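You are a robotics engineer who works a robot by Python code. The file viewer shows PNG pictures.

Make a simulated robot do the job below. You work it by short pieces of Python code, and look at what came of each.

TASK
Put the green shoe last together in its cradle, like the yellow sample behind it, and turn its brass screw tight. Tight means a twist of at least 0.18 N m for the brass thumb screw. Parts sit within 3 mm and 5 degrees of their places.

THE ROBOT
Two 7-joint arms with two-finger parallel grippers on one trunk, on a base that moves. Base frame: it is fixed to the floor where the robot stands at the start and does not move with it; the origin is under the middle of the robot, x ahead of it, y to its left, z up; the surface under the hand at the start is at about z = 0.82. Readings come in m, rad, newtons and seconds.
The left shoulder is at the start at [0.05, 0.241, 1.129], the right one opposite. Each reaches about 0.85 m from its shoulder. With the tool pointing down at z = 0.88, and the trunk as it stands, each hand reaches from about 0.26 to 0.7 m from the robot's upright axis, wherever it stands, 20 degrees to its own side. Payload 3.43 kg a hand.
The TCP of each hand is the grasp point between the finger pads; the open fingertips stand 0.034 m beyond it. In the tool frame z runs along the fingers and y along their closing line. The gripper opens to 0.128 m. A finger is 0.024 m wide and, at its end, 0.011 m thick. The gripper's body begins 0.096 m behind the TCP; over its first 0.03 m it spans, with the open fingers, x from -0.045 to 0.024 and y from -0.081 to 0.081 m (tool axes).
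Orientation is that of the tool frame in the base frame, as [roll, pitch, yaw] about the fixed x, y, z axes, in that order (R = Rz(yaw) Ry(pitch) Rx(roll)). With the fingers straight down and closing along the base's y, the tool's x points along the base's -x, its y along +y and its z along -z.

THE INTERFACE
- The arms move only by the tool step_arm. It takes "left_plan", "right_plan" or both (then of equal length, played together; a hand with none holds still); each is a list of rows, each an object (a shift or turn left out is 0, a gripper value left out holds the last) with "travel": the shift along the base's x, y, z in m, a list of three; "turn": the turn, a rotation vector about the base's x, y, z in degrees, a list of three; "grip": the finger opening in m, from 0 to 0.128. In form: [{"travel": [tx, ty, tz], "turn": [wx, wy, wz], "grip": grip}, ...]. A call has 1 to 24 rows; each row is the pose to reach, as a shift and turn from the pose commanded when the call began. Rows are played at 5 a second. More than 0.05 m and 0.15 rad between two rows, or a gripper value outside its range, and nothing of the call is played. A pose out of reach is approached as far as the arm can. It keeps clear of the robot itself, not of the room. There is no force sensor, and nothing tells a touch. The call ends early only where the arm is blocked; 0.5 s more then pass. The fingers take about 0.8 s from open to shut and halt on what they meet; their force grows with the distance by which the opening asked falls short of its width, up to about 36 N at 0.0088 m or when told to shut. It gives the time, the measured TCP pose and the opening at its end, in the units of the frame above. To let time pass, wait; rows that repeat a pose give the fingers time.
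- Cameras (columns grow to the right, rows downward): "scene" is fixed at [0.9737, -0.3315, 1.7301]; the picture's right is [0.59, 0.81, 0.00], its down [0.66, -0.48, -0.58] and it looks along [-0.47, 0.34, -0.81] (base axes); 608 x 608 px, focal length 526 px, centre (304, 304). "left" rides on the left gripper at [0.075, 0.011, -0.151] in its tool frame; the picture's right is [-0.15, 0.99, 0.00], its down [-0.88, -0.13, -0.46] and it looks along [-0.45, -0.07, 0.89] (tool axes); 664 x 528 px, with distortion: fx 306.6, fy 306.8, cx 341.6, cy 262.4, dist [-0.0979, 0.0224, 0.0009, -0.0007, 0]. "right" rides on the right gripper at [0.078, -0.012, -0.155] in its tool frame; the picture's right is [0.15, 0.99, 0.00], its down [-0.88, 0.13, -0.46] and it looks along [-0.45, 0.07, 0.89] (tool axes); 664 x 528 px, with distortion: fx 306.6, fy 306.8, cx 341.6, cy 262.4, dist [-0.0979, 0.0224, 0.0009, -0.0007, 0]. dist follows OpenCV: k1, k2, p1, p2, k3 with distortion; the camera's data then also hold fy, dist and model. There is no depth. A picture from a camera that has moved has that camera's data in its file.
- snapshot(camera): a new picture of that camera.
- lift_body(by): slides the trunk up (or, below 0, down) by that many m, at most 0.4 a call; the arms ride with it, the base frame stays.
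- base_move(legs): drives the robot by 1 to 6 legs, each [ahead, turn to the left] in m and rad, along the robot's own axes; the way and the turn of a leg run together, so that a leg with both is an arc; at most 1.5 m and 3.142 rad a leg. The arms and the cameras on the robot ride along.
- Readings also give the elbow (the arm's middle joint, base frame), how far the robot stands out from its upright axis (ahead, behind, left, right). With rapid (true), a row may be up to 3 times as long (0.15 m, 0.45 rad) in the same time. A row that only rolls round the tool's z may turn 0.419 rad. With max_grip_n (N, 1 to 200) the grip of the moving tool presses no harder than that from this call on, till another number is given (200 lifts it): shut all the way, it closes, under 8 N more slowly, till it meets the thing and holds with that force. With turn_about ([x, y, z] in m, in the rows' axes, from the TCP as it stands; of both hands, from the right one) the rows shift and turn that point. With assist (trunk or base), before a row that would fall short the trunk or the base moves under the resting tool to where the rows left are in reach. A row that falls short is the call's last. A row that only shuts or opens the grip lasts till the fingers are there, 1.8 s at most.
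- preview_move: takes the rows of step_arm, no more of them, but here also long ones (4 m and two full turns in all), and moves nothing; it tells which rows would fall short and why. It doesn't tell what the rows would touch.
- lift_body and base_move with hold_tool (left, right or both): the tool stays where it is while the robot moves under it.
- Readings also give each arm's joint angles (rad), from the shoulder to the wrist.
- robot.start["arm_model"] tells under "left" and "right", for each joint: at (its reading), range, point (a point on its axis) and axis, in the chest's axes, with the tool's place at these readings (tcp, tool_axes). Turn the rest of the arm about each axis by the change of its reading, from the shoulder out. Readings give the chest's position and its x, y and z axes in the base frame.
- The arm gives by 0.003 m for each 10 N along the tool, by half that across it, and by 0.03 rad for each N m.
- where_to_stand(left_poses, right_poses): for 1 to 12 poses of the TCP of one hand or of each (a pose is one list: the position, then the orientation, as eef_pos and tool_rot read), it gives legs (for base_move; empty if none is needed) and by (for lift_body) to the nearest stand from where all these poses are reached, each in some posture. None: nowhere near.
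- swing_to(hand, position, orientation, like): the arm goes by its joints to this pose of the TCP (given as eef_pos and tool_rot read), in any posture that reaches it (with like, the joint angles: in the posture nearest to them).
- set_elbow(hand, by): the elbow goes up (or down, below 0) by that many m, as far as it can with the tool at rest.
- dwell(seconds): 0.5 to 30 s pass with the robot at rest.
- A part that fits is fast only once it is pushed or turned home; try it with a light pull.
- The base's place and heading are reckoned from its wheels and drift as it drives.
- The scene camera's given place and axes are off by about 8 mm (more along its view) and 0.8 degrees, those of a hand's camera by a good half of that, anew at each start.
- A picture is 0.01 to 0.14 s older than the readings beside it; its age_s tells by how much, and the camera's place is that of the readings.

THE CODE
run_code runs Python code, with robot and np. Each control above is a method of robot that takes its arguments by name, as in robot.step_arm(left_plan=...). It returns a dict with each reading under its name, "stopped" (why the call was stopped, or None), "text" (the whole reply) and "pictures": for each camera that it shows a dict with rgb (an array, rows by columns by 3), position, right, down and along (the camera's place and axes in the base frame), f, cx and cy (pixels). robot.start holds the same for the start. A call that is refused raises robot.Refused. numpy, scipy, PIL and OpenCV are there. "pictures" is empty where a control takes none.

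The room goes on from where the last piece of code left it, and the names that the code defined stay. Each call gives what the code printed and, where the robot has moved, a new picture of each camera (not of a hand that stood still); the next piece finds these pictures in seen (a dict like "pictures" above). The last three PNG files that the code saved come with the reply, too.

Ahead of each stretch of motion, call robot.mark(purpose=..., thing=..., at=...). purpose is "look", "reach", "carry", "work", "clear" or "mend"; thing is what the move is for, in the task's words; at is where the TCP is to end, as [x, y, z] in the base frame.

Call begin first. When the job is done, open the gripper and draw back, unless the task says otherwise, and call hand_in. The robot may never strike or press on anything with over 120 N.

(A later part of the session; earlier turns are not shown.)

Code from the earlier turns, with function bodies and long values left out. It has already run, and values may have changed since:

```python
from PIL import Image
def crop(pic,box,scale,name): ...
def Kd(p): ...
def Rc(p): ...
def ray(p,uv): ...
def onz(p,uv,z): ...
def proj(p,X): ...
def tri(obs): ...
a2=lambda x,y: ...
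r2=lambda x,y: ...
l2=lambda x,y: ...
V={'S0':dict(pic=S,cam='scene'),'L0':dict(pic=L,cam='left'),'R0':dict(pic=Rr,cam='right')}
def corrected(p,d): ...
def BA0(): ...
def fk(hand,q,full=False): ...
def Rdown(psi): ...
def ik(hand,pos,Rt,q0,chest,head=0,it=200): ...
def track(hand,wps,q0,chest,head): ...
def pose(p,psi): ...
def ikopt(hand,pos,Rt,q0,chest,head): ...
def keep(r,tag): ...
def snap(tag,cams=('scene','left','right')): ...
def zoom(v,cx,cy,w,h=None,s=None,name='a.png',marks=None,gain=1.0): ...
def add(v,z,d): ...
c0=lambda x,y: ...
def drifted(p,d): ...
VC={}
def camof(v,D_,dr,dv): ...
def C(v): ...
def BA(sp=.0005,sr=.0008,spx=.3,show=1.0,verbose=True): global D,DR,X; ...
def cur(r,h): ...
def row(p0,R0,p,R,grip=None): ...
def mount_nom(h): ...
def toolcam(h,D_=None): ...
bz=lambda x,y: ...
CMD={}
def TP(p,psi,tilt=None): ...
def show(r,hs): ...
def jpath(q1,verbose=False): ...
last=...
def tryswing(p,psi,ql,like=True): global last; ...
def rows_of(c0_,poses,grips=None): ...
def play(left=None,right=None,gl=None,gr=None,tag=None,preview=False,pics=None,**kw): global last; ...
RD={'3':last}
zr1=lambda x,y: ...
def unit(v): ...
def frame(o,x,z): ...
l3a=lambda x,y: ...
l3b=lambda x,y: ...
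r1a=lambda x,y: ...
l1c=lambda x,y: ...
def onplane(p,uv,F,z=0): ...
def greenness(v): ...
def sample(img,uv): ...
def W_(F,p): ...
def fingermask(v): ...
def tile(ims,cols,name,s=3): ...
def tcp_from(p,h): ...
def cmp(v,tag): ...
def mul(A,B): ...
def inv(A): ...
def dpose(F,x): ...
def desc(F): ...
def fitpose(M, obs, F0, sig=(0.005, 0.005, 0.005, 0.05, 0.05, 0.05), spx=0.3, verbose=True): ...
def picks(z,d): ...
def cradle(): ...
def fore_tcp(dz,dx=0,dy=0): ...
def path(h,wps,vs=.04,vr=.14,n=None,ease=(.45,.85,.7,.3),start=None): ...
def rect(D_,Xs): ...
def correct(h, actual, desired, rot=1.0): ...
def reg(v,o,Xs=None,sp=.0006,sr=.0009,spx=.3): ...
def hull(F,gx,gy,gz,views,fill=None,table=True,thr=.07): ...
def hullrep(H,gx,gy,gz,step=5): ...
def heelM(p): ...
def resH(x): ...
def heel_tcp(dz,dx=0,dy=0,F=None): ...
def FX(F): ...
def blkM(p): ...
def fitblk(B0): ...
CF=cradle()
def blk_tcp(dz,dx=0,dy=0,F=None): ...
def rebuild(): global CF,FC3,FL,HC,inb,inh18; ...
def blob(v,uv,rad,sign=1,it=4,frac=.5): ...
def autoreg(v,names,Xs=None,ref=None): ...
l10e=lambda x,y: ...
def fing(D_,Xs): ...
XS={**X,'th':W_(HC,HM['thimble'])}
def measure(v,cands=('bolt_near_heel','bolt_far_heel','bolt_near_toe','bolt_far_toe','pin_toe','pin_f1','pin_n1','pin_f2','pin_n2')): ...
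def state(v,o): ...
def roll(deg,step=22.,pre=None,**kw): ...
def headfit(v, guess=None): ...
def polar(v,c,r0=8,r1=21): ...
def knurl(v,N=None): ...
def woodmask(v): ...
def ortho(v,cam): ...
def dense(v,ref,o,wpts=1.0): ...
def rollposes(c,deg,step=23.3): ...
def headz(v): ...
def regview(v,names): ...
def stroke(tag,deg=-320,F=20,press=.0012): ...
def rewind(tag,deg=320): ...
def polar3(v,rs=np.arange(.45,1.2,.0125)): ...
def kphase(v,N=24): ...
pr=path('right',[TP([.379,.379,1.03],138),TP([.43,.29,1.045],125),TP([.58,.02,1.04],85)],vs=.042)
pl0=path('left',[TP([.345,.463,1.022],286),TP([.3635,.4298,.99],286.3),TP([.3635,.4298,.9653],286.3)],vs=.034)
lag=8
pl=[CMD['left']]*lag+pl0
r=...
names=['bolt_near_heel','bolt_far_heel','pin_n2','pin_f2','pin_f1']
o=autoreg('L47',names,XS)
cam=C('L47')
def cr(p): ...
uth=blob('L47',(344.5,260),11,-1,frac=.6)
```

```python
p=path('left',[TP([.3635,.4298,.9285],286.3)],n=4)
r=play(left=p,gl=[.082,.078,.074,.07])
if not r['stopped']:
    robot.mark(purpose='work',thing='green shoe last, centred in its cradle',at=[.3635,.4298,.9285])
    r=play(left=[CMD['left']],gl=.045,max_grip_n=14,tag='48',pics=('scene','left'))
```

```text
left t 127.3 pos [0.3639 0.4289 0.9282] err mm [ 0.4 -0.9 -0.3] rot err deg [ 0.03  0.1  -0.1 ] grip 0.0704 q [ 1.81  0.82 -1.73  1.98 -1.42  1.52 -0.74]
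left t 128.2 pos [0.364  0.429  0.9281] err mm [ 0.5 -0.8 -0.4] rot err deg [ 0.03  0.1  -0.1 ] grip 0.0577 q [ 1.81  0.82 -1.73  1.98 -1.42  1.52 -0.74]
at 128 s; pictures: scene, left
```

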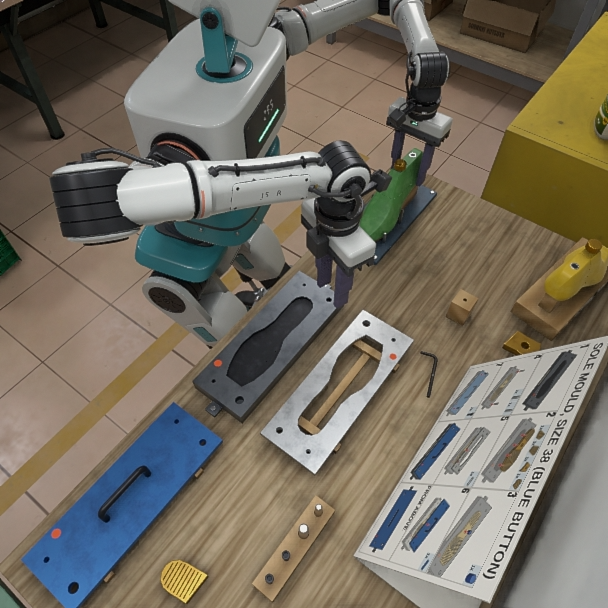

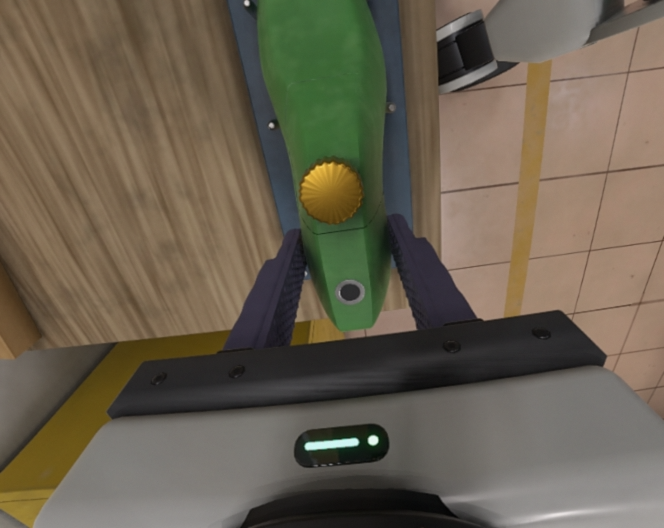

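```python
o=autoreg('L48',['pin_n2','pin_f2','pin_f1'],XS)
cmp('L48','48')
cam=C('L48')
uth=blob('L48',(350,292),13,-1,frac=.6); print(uth)
print('thimble',cr(onz(cam,uth,.9535)),'tcp',cr(tcp_from(cam,'left')[0]))
for k,u in (('f2',(272,125)),('n2',(391,107)),('f1',(247,3))):
    print(k,blob('L16',u,5.5),blob('L48',u,5.5))
zoom('L48',330,170,220,340,3,'a.png',gain=1.2)
zoom('L16',330,170,220,340,3,'b.png',gain=1.2)
```

```text
reg L48 [ 0.28 -1.13  0.94] [0.01 0.   0.  ] rms 0.1
{'pin_n2': array([-0.2, -0. ]), 'pin_f2': array([ 0.2, -0. ]), 'pin_f1': array([ 0., -0.])}
L48 pic [ 0.1 -0.4  1. ] [ 0.04  0.15 -0.  ]
L48 BA [-0.1 -1.  -0.4] [ 0.03  0.15 -0.  ]
L48 read [ 0.5 -0.8 -0.4] [ 0.03  0.1  -0.1 ]
[349.6142 291.8151]
thimble [-211.86   -0.19  133.5 ] tcp [-204.96   -0.61  108.12]
f2 [270.7518 124.8784] [270.809  124.8987]
n2 [391.5159 106.9971] [391.6631 107.3173]
f1 [246.1812   2.5015] [246.2422   2.5096]
a.png L48 x0,y0,s 220 0 3
b.png L16 x0,y0,s 220 0 3
at 128 s; pictures: a.png, b.png
```

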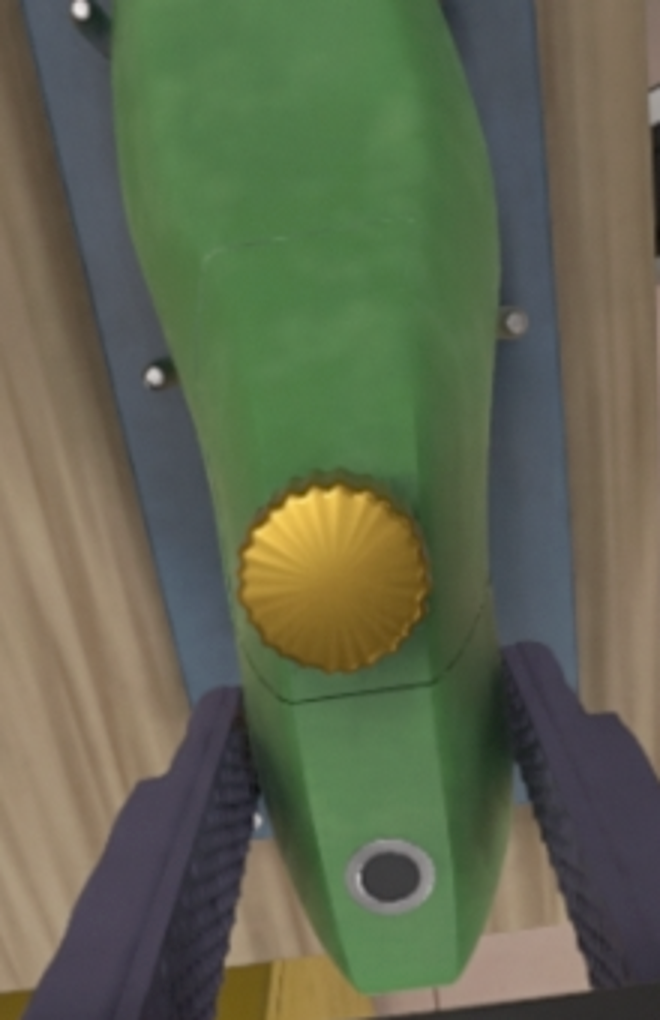

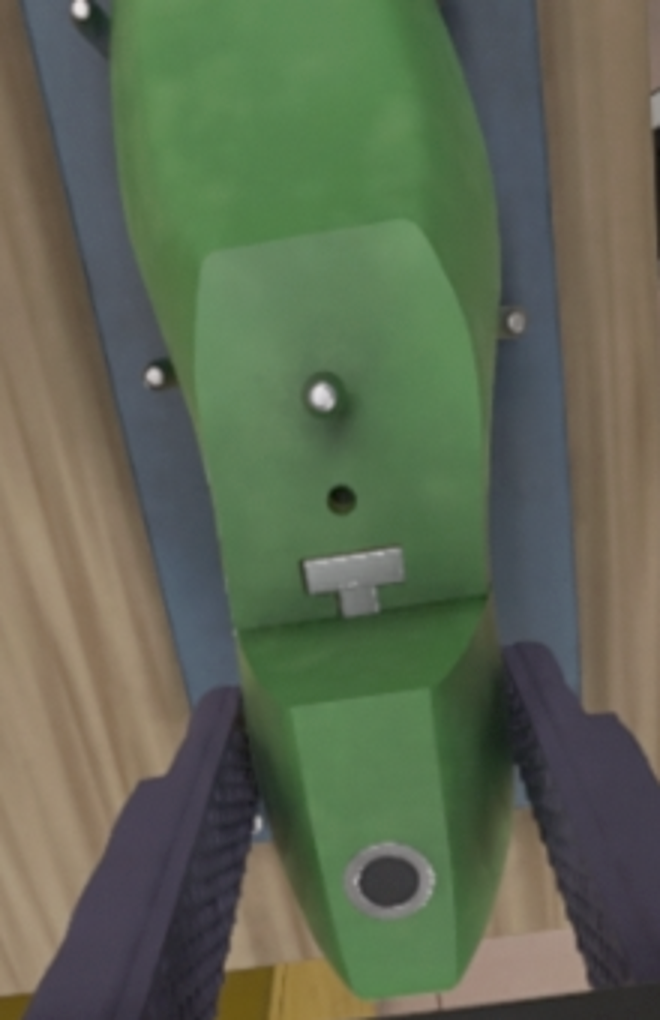

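```python
print([ (j['range']) for j in robot.start['arm_model']['left']['joints']] if 'joints' in robot.start['arm_model']['left'] else robot.start['arm_model']['left'])
for tgt in ([.27,.47,1.09],[.30,.52,1.08],[.26,.62,1.04]):
    p=path('left',[TP([.3635,.4298,1.0],286.3),TP(tgt,286)],vs=.04)
    print(tgt,cr(tgt),len(p)); play(left=p,preview=True)
print(last['text'])
```

```text
{'at': [0.09529, 2.1478, 0.4482, 2.06019, -0.80058, 1.71025, -2.4864], 'range': [[-1.15192, 2.96706], [-0.40143, 2.56563], [-2.56563, 2.56563], [0.03491, 2.51327], [-2.86234, 2.86234], [-2.00713, 2.00713], [-3.00197, 3.00197]], 'point': [[0.05, 0.1768, 0.0], [0.05, 0.2412, 0.0], [0.0452, 0.3191, 0.0505], [0.0512, 0.4962, 0.1773], [0.1338, 0.451, 0.2045], [0.2941, 0.328, 0.233], [0.2941, 0.328, 0.178]], 'axis': [[0.0, -1.0, 0.0], [0.9955, 0.0, 0.0952], [0.0519, -0.8381, -0.5431], [0.5032, 0.4917, -0.7106], [-0.7858, 0.6025, -0.1396], [0.6085, 0.7936, 0.0], [-0.0005, 0.0004, 1.0]], 'slides': [False, False, False, False, False, False, False], 'tcp': [0.2942, 0.328, -0.003], 'tool_axes': [[-1.0, -0.001, -0.0005], [-0.001, 1.0, -0.0004], [0.0005, -0.0004, -1.0]]}
[0.27, 0.47, 1.09] [-270.01  -79.25  270.  ] 8
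every row is in reach
[0.3, 0.52, 1.08] [-309.97  -36.79  260.  ] 8
every row is in reach
[0.26, 0.62, 1.04] [-417.08  -48.09  220.  ] 11
every row is in reach
time: 128.2
left_eef_pos: [0.364, 0.429, 0.9281]
left_tool_rot: [3.14, 0.001, -1.288]
left_gripper_width: 0.0577
left_joint angles: [1.81, 0.822, -1.733, 1.983, -1.415, 1.522, -0.74]
left_elbow: [0.0967, 0.5697, 1.1753]
right_eef_pos: [0.5802, 0.0203, 1.0402]
right_tool_rot: [-3.138, -0.002, 1.487]
right_gripper_width: 0.0395
right_joint angles: [2.815, 0.827, -2.573, 2.063, 2.255, -1.358, 3.002]
right_elbow: [0.505, -0.2661, 1.3265]
left joints allow a turn about the tool's z of: [2.269, -3.84]
trunk travel left (down, up): [-0.3, 0.101]
robot x, y, heading: [0.1319, 0.0388, 0.596]
stands out: [0.481, 0.28, 0.517, 0.536]
chest position: [0.1291, 0.0402, 1.1261]
chest axes: [[0.8279, 0.5608, 0.0], [-0.5608, 0.8279, 0.0], [0.0, 0.0, 1.0]]
at 128 s; pictures: scene
```

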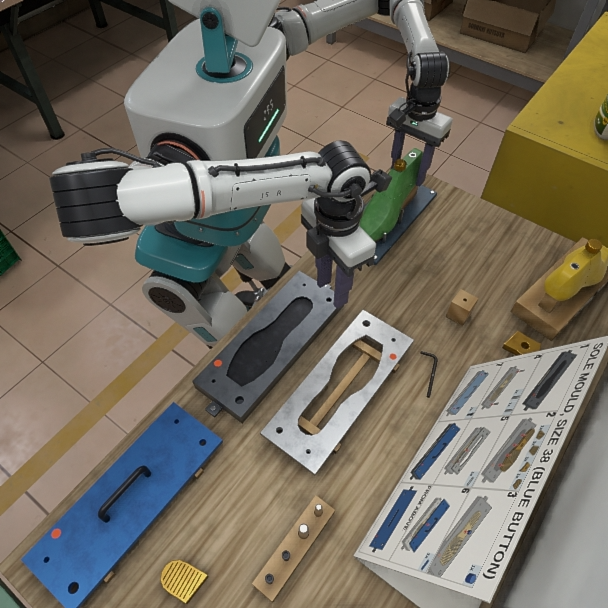

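```python
tgt=[.275,.445,1.10]
p=path('left',[TP([.3635,.4298,1.0],286.3),TP([.35,.432,1.035],286.2),TP(tgt,286)],vs=.036)
play(left=p,preview=True)
robot.mark(purpose='clear',thing='green shoe last',at=tgt)
r=play(left=[CMD['left']]+p,gl=.085,tag='49',pics=('scene','left','right'))
```

```text
every row is in reach
left t 130.9 pos [0.2762 0.4439 1.0991] err mm [ 1.2 -1.1 -0.9] rot err deg [ 0.06 -0.02  0.2 ] grip 0.085 q [ 2.14  1.   -1.53  2.   -1.05  1.9  -0.79]
at 131 s; pictures: scene, left
```

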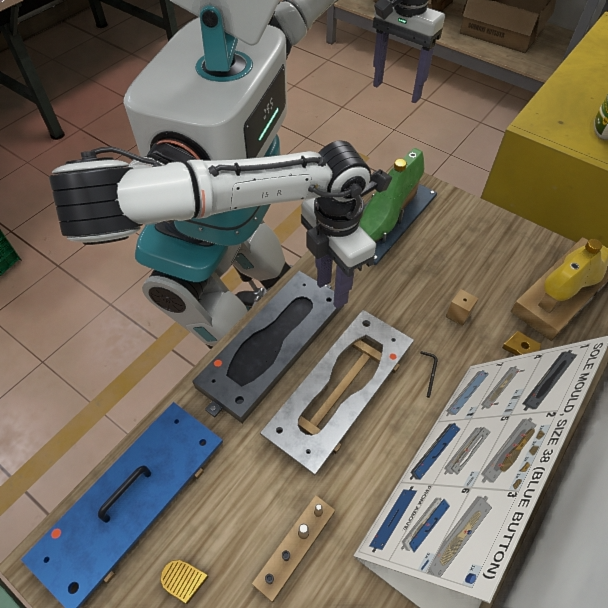

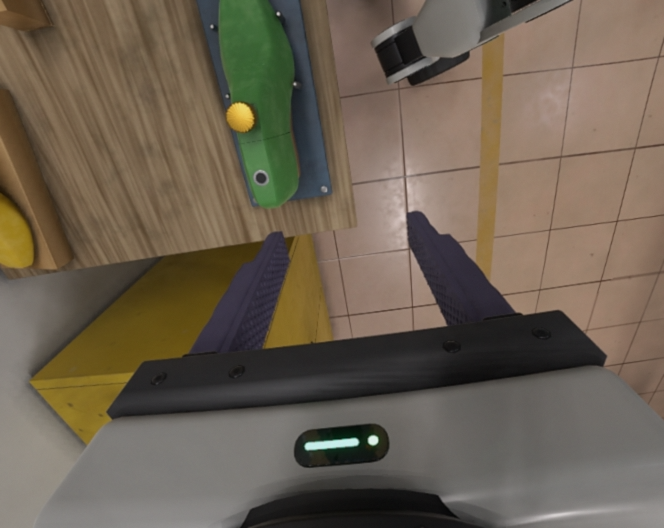

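```python
v='L49'
o={}
for k in ['bolt_near_heel','pin_n2','pin_f2','pin_f1','pin_n1']:
    u=proj(C(v),XS[k])[0]; u=blob(v,u,6); o[k]=blob(v,u,5 if k[0]=='b' else 4)
reg(v,o,XS,sp=.001,sr=.001)
cam=C(v)
uth=blob(v,(261,177),7,-1,frac=.6); print('thimble',uth,cr(onz(cam,uth,.9535)))
zoom(v,262,108,160,216,5,'a.png',gain=1.2)
a=V['S0']['pic']['rgb'];b=V['S49']['pic']['rgb']
Image.fromarray(np.concatenate([a,b],1)).save('b.png')
A=np.array(Image.fromarray(b).crop((345,135,445,255)).resize((600,720),Image.BICUBIC))
B=np.array(Image.fromarray(b).crop((508,222,608,342)).resize((600,720),Image.BICUBIC))
Image.fromarray(np.concatenate([A,B],1)).save('c.png')
```

```text
reg L49 [0.23 0.74 0.31] [-0.03 -0.01  0.03] rms 0.14
thimble [260.5879 177.7364] [-211.75   -0.11  133.5 ]
a.png L49 x0,y0,s 182 0 5
at 131 s; pictures: a.png, b.png, c.png
```

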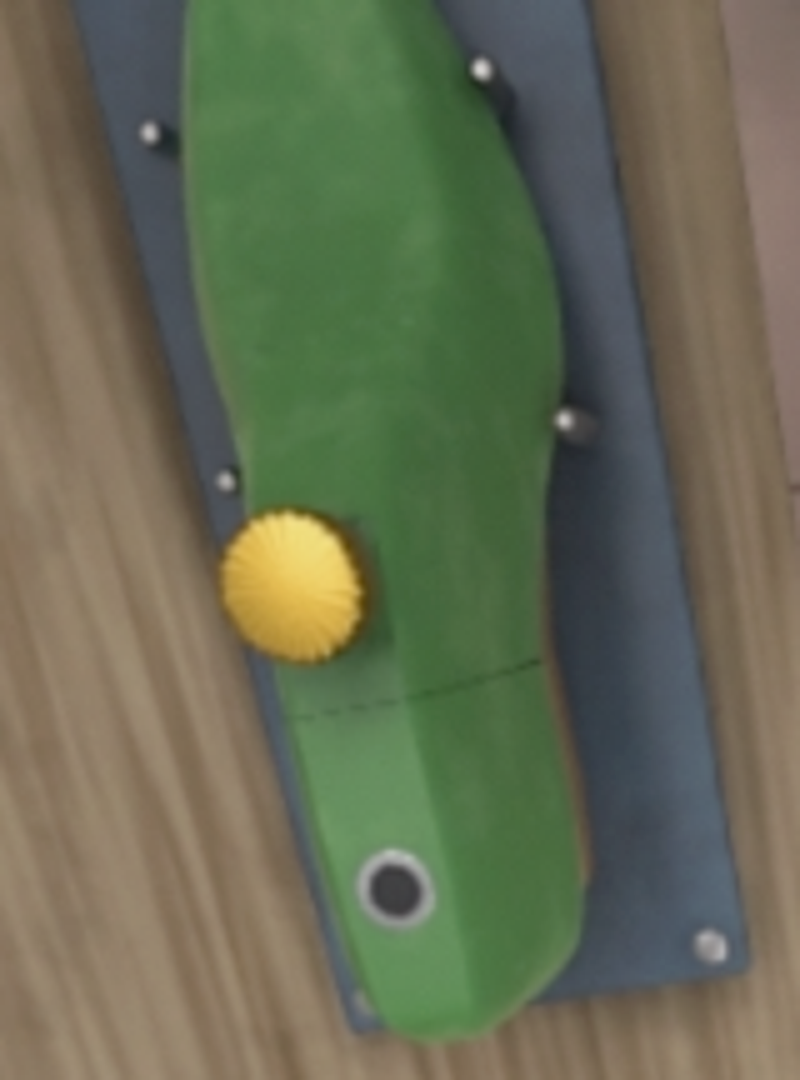

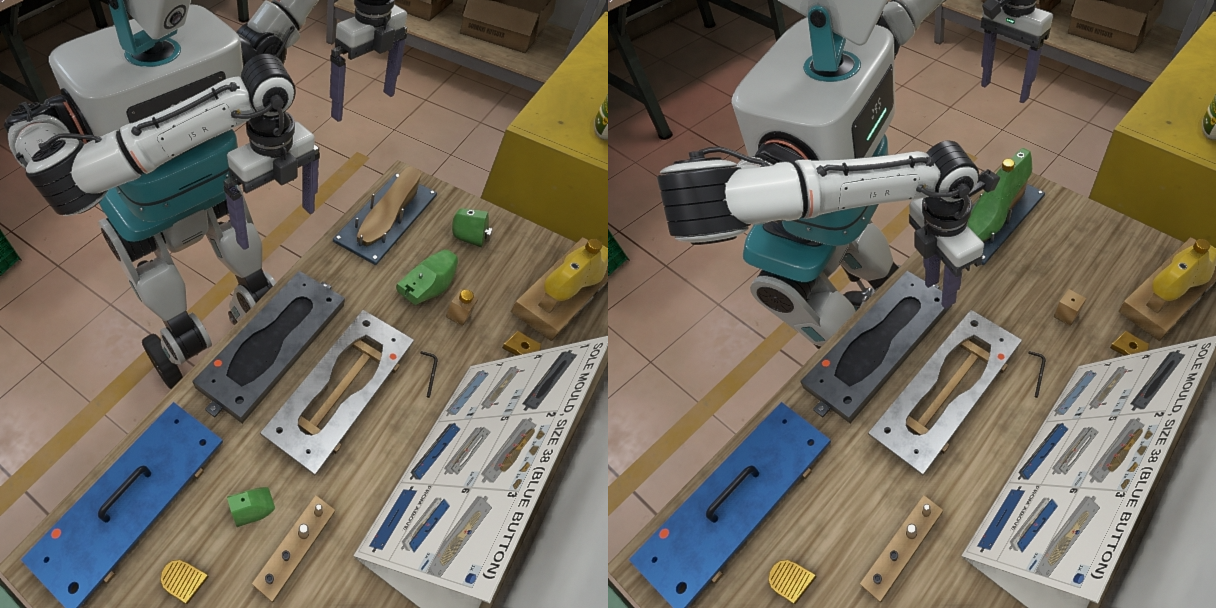

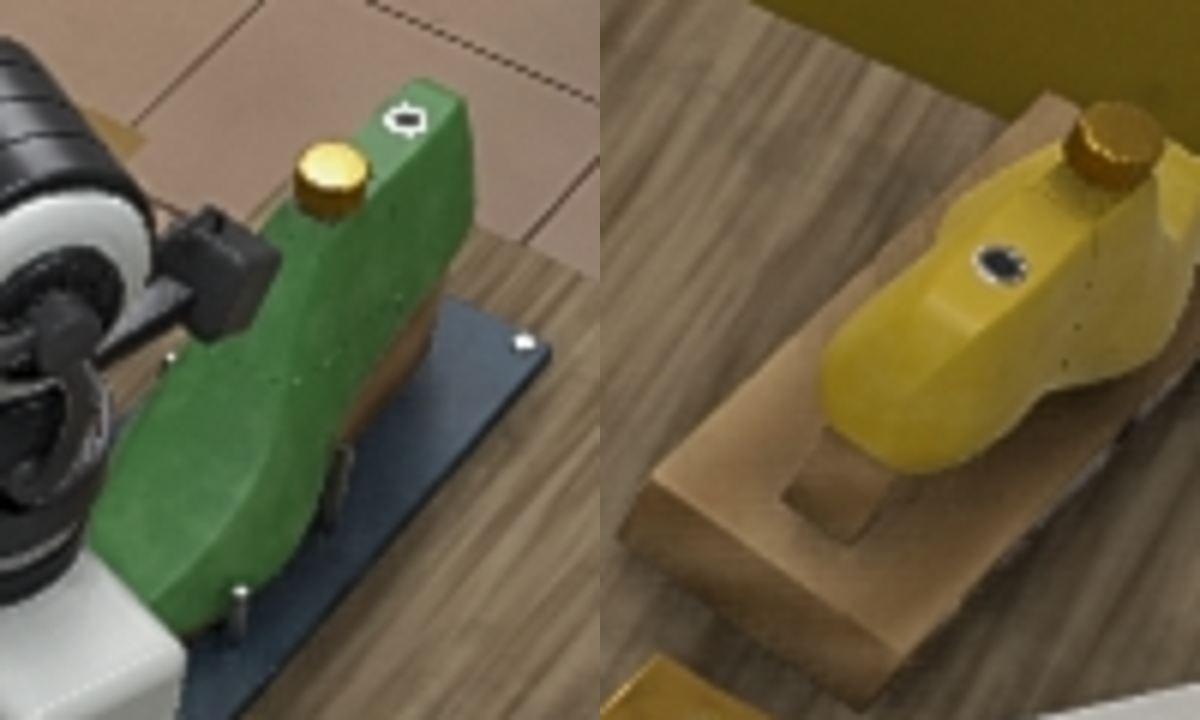

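Request:
hand_in()

```text
Handed in.
```

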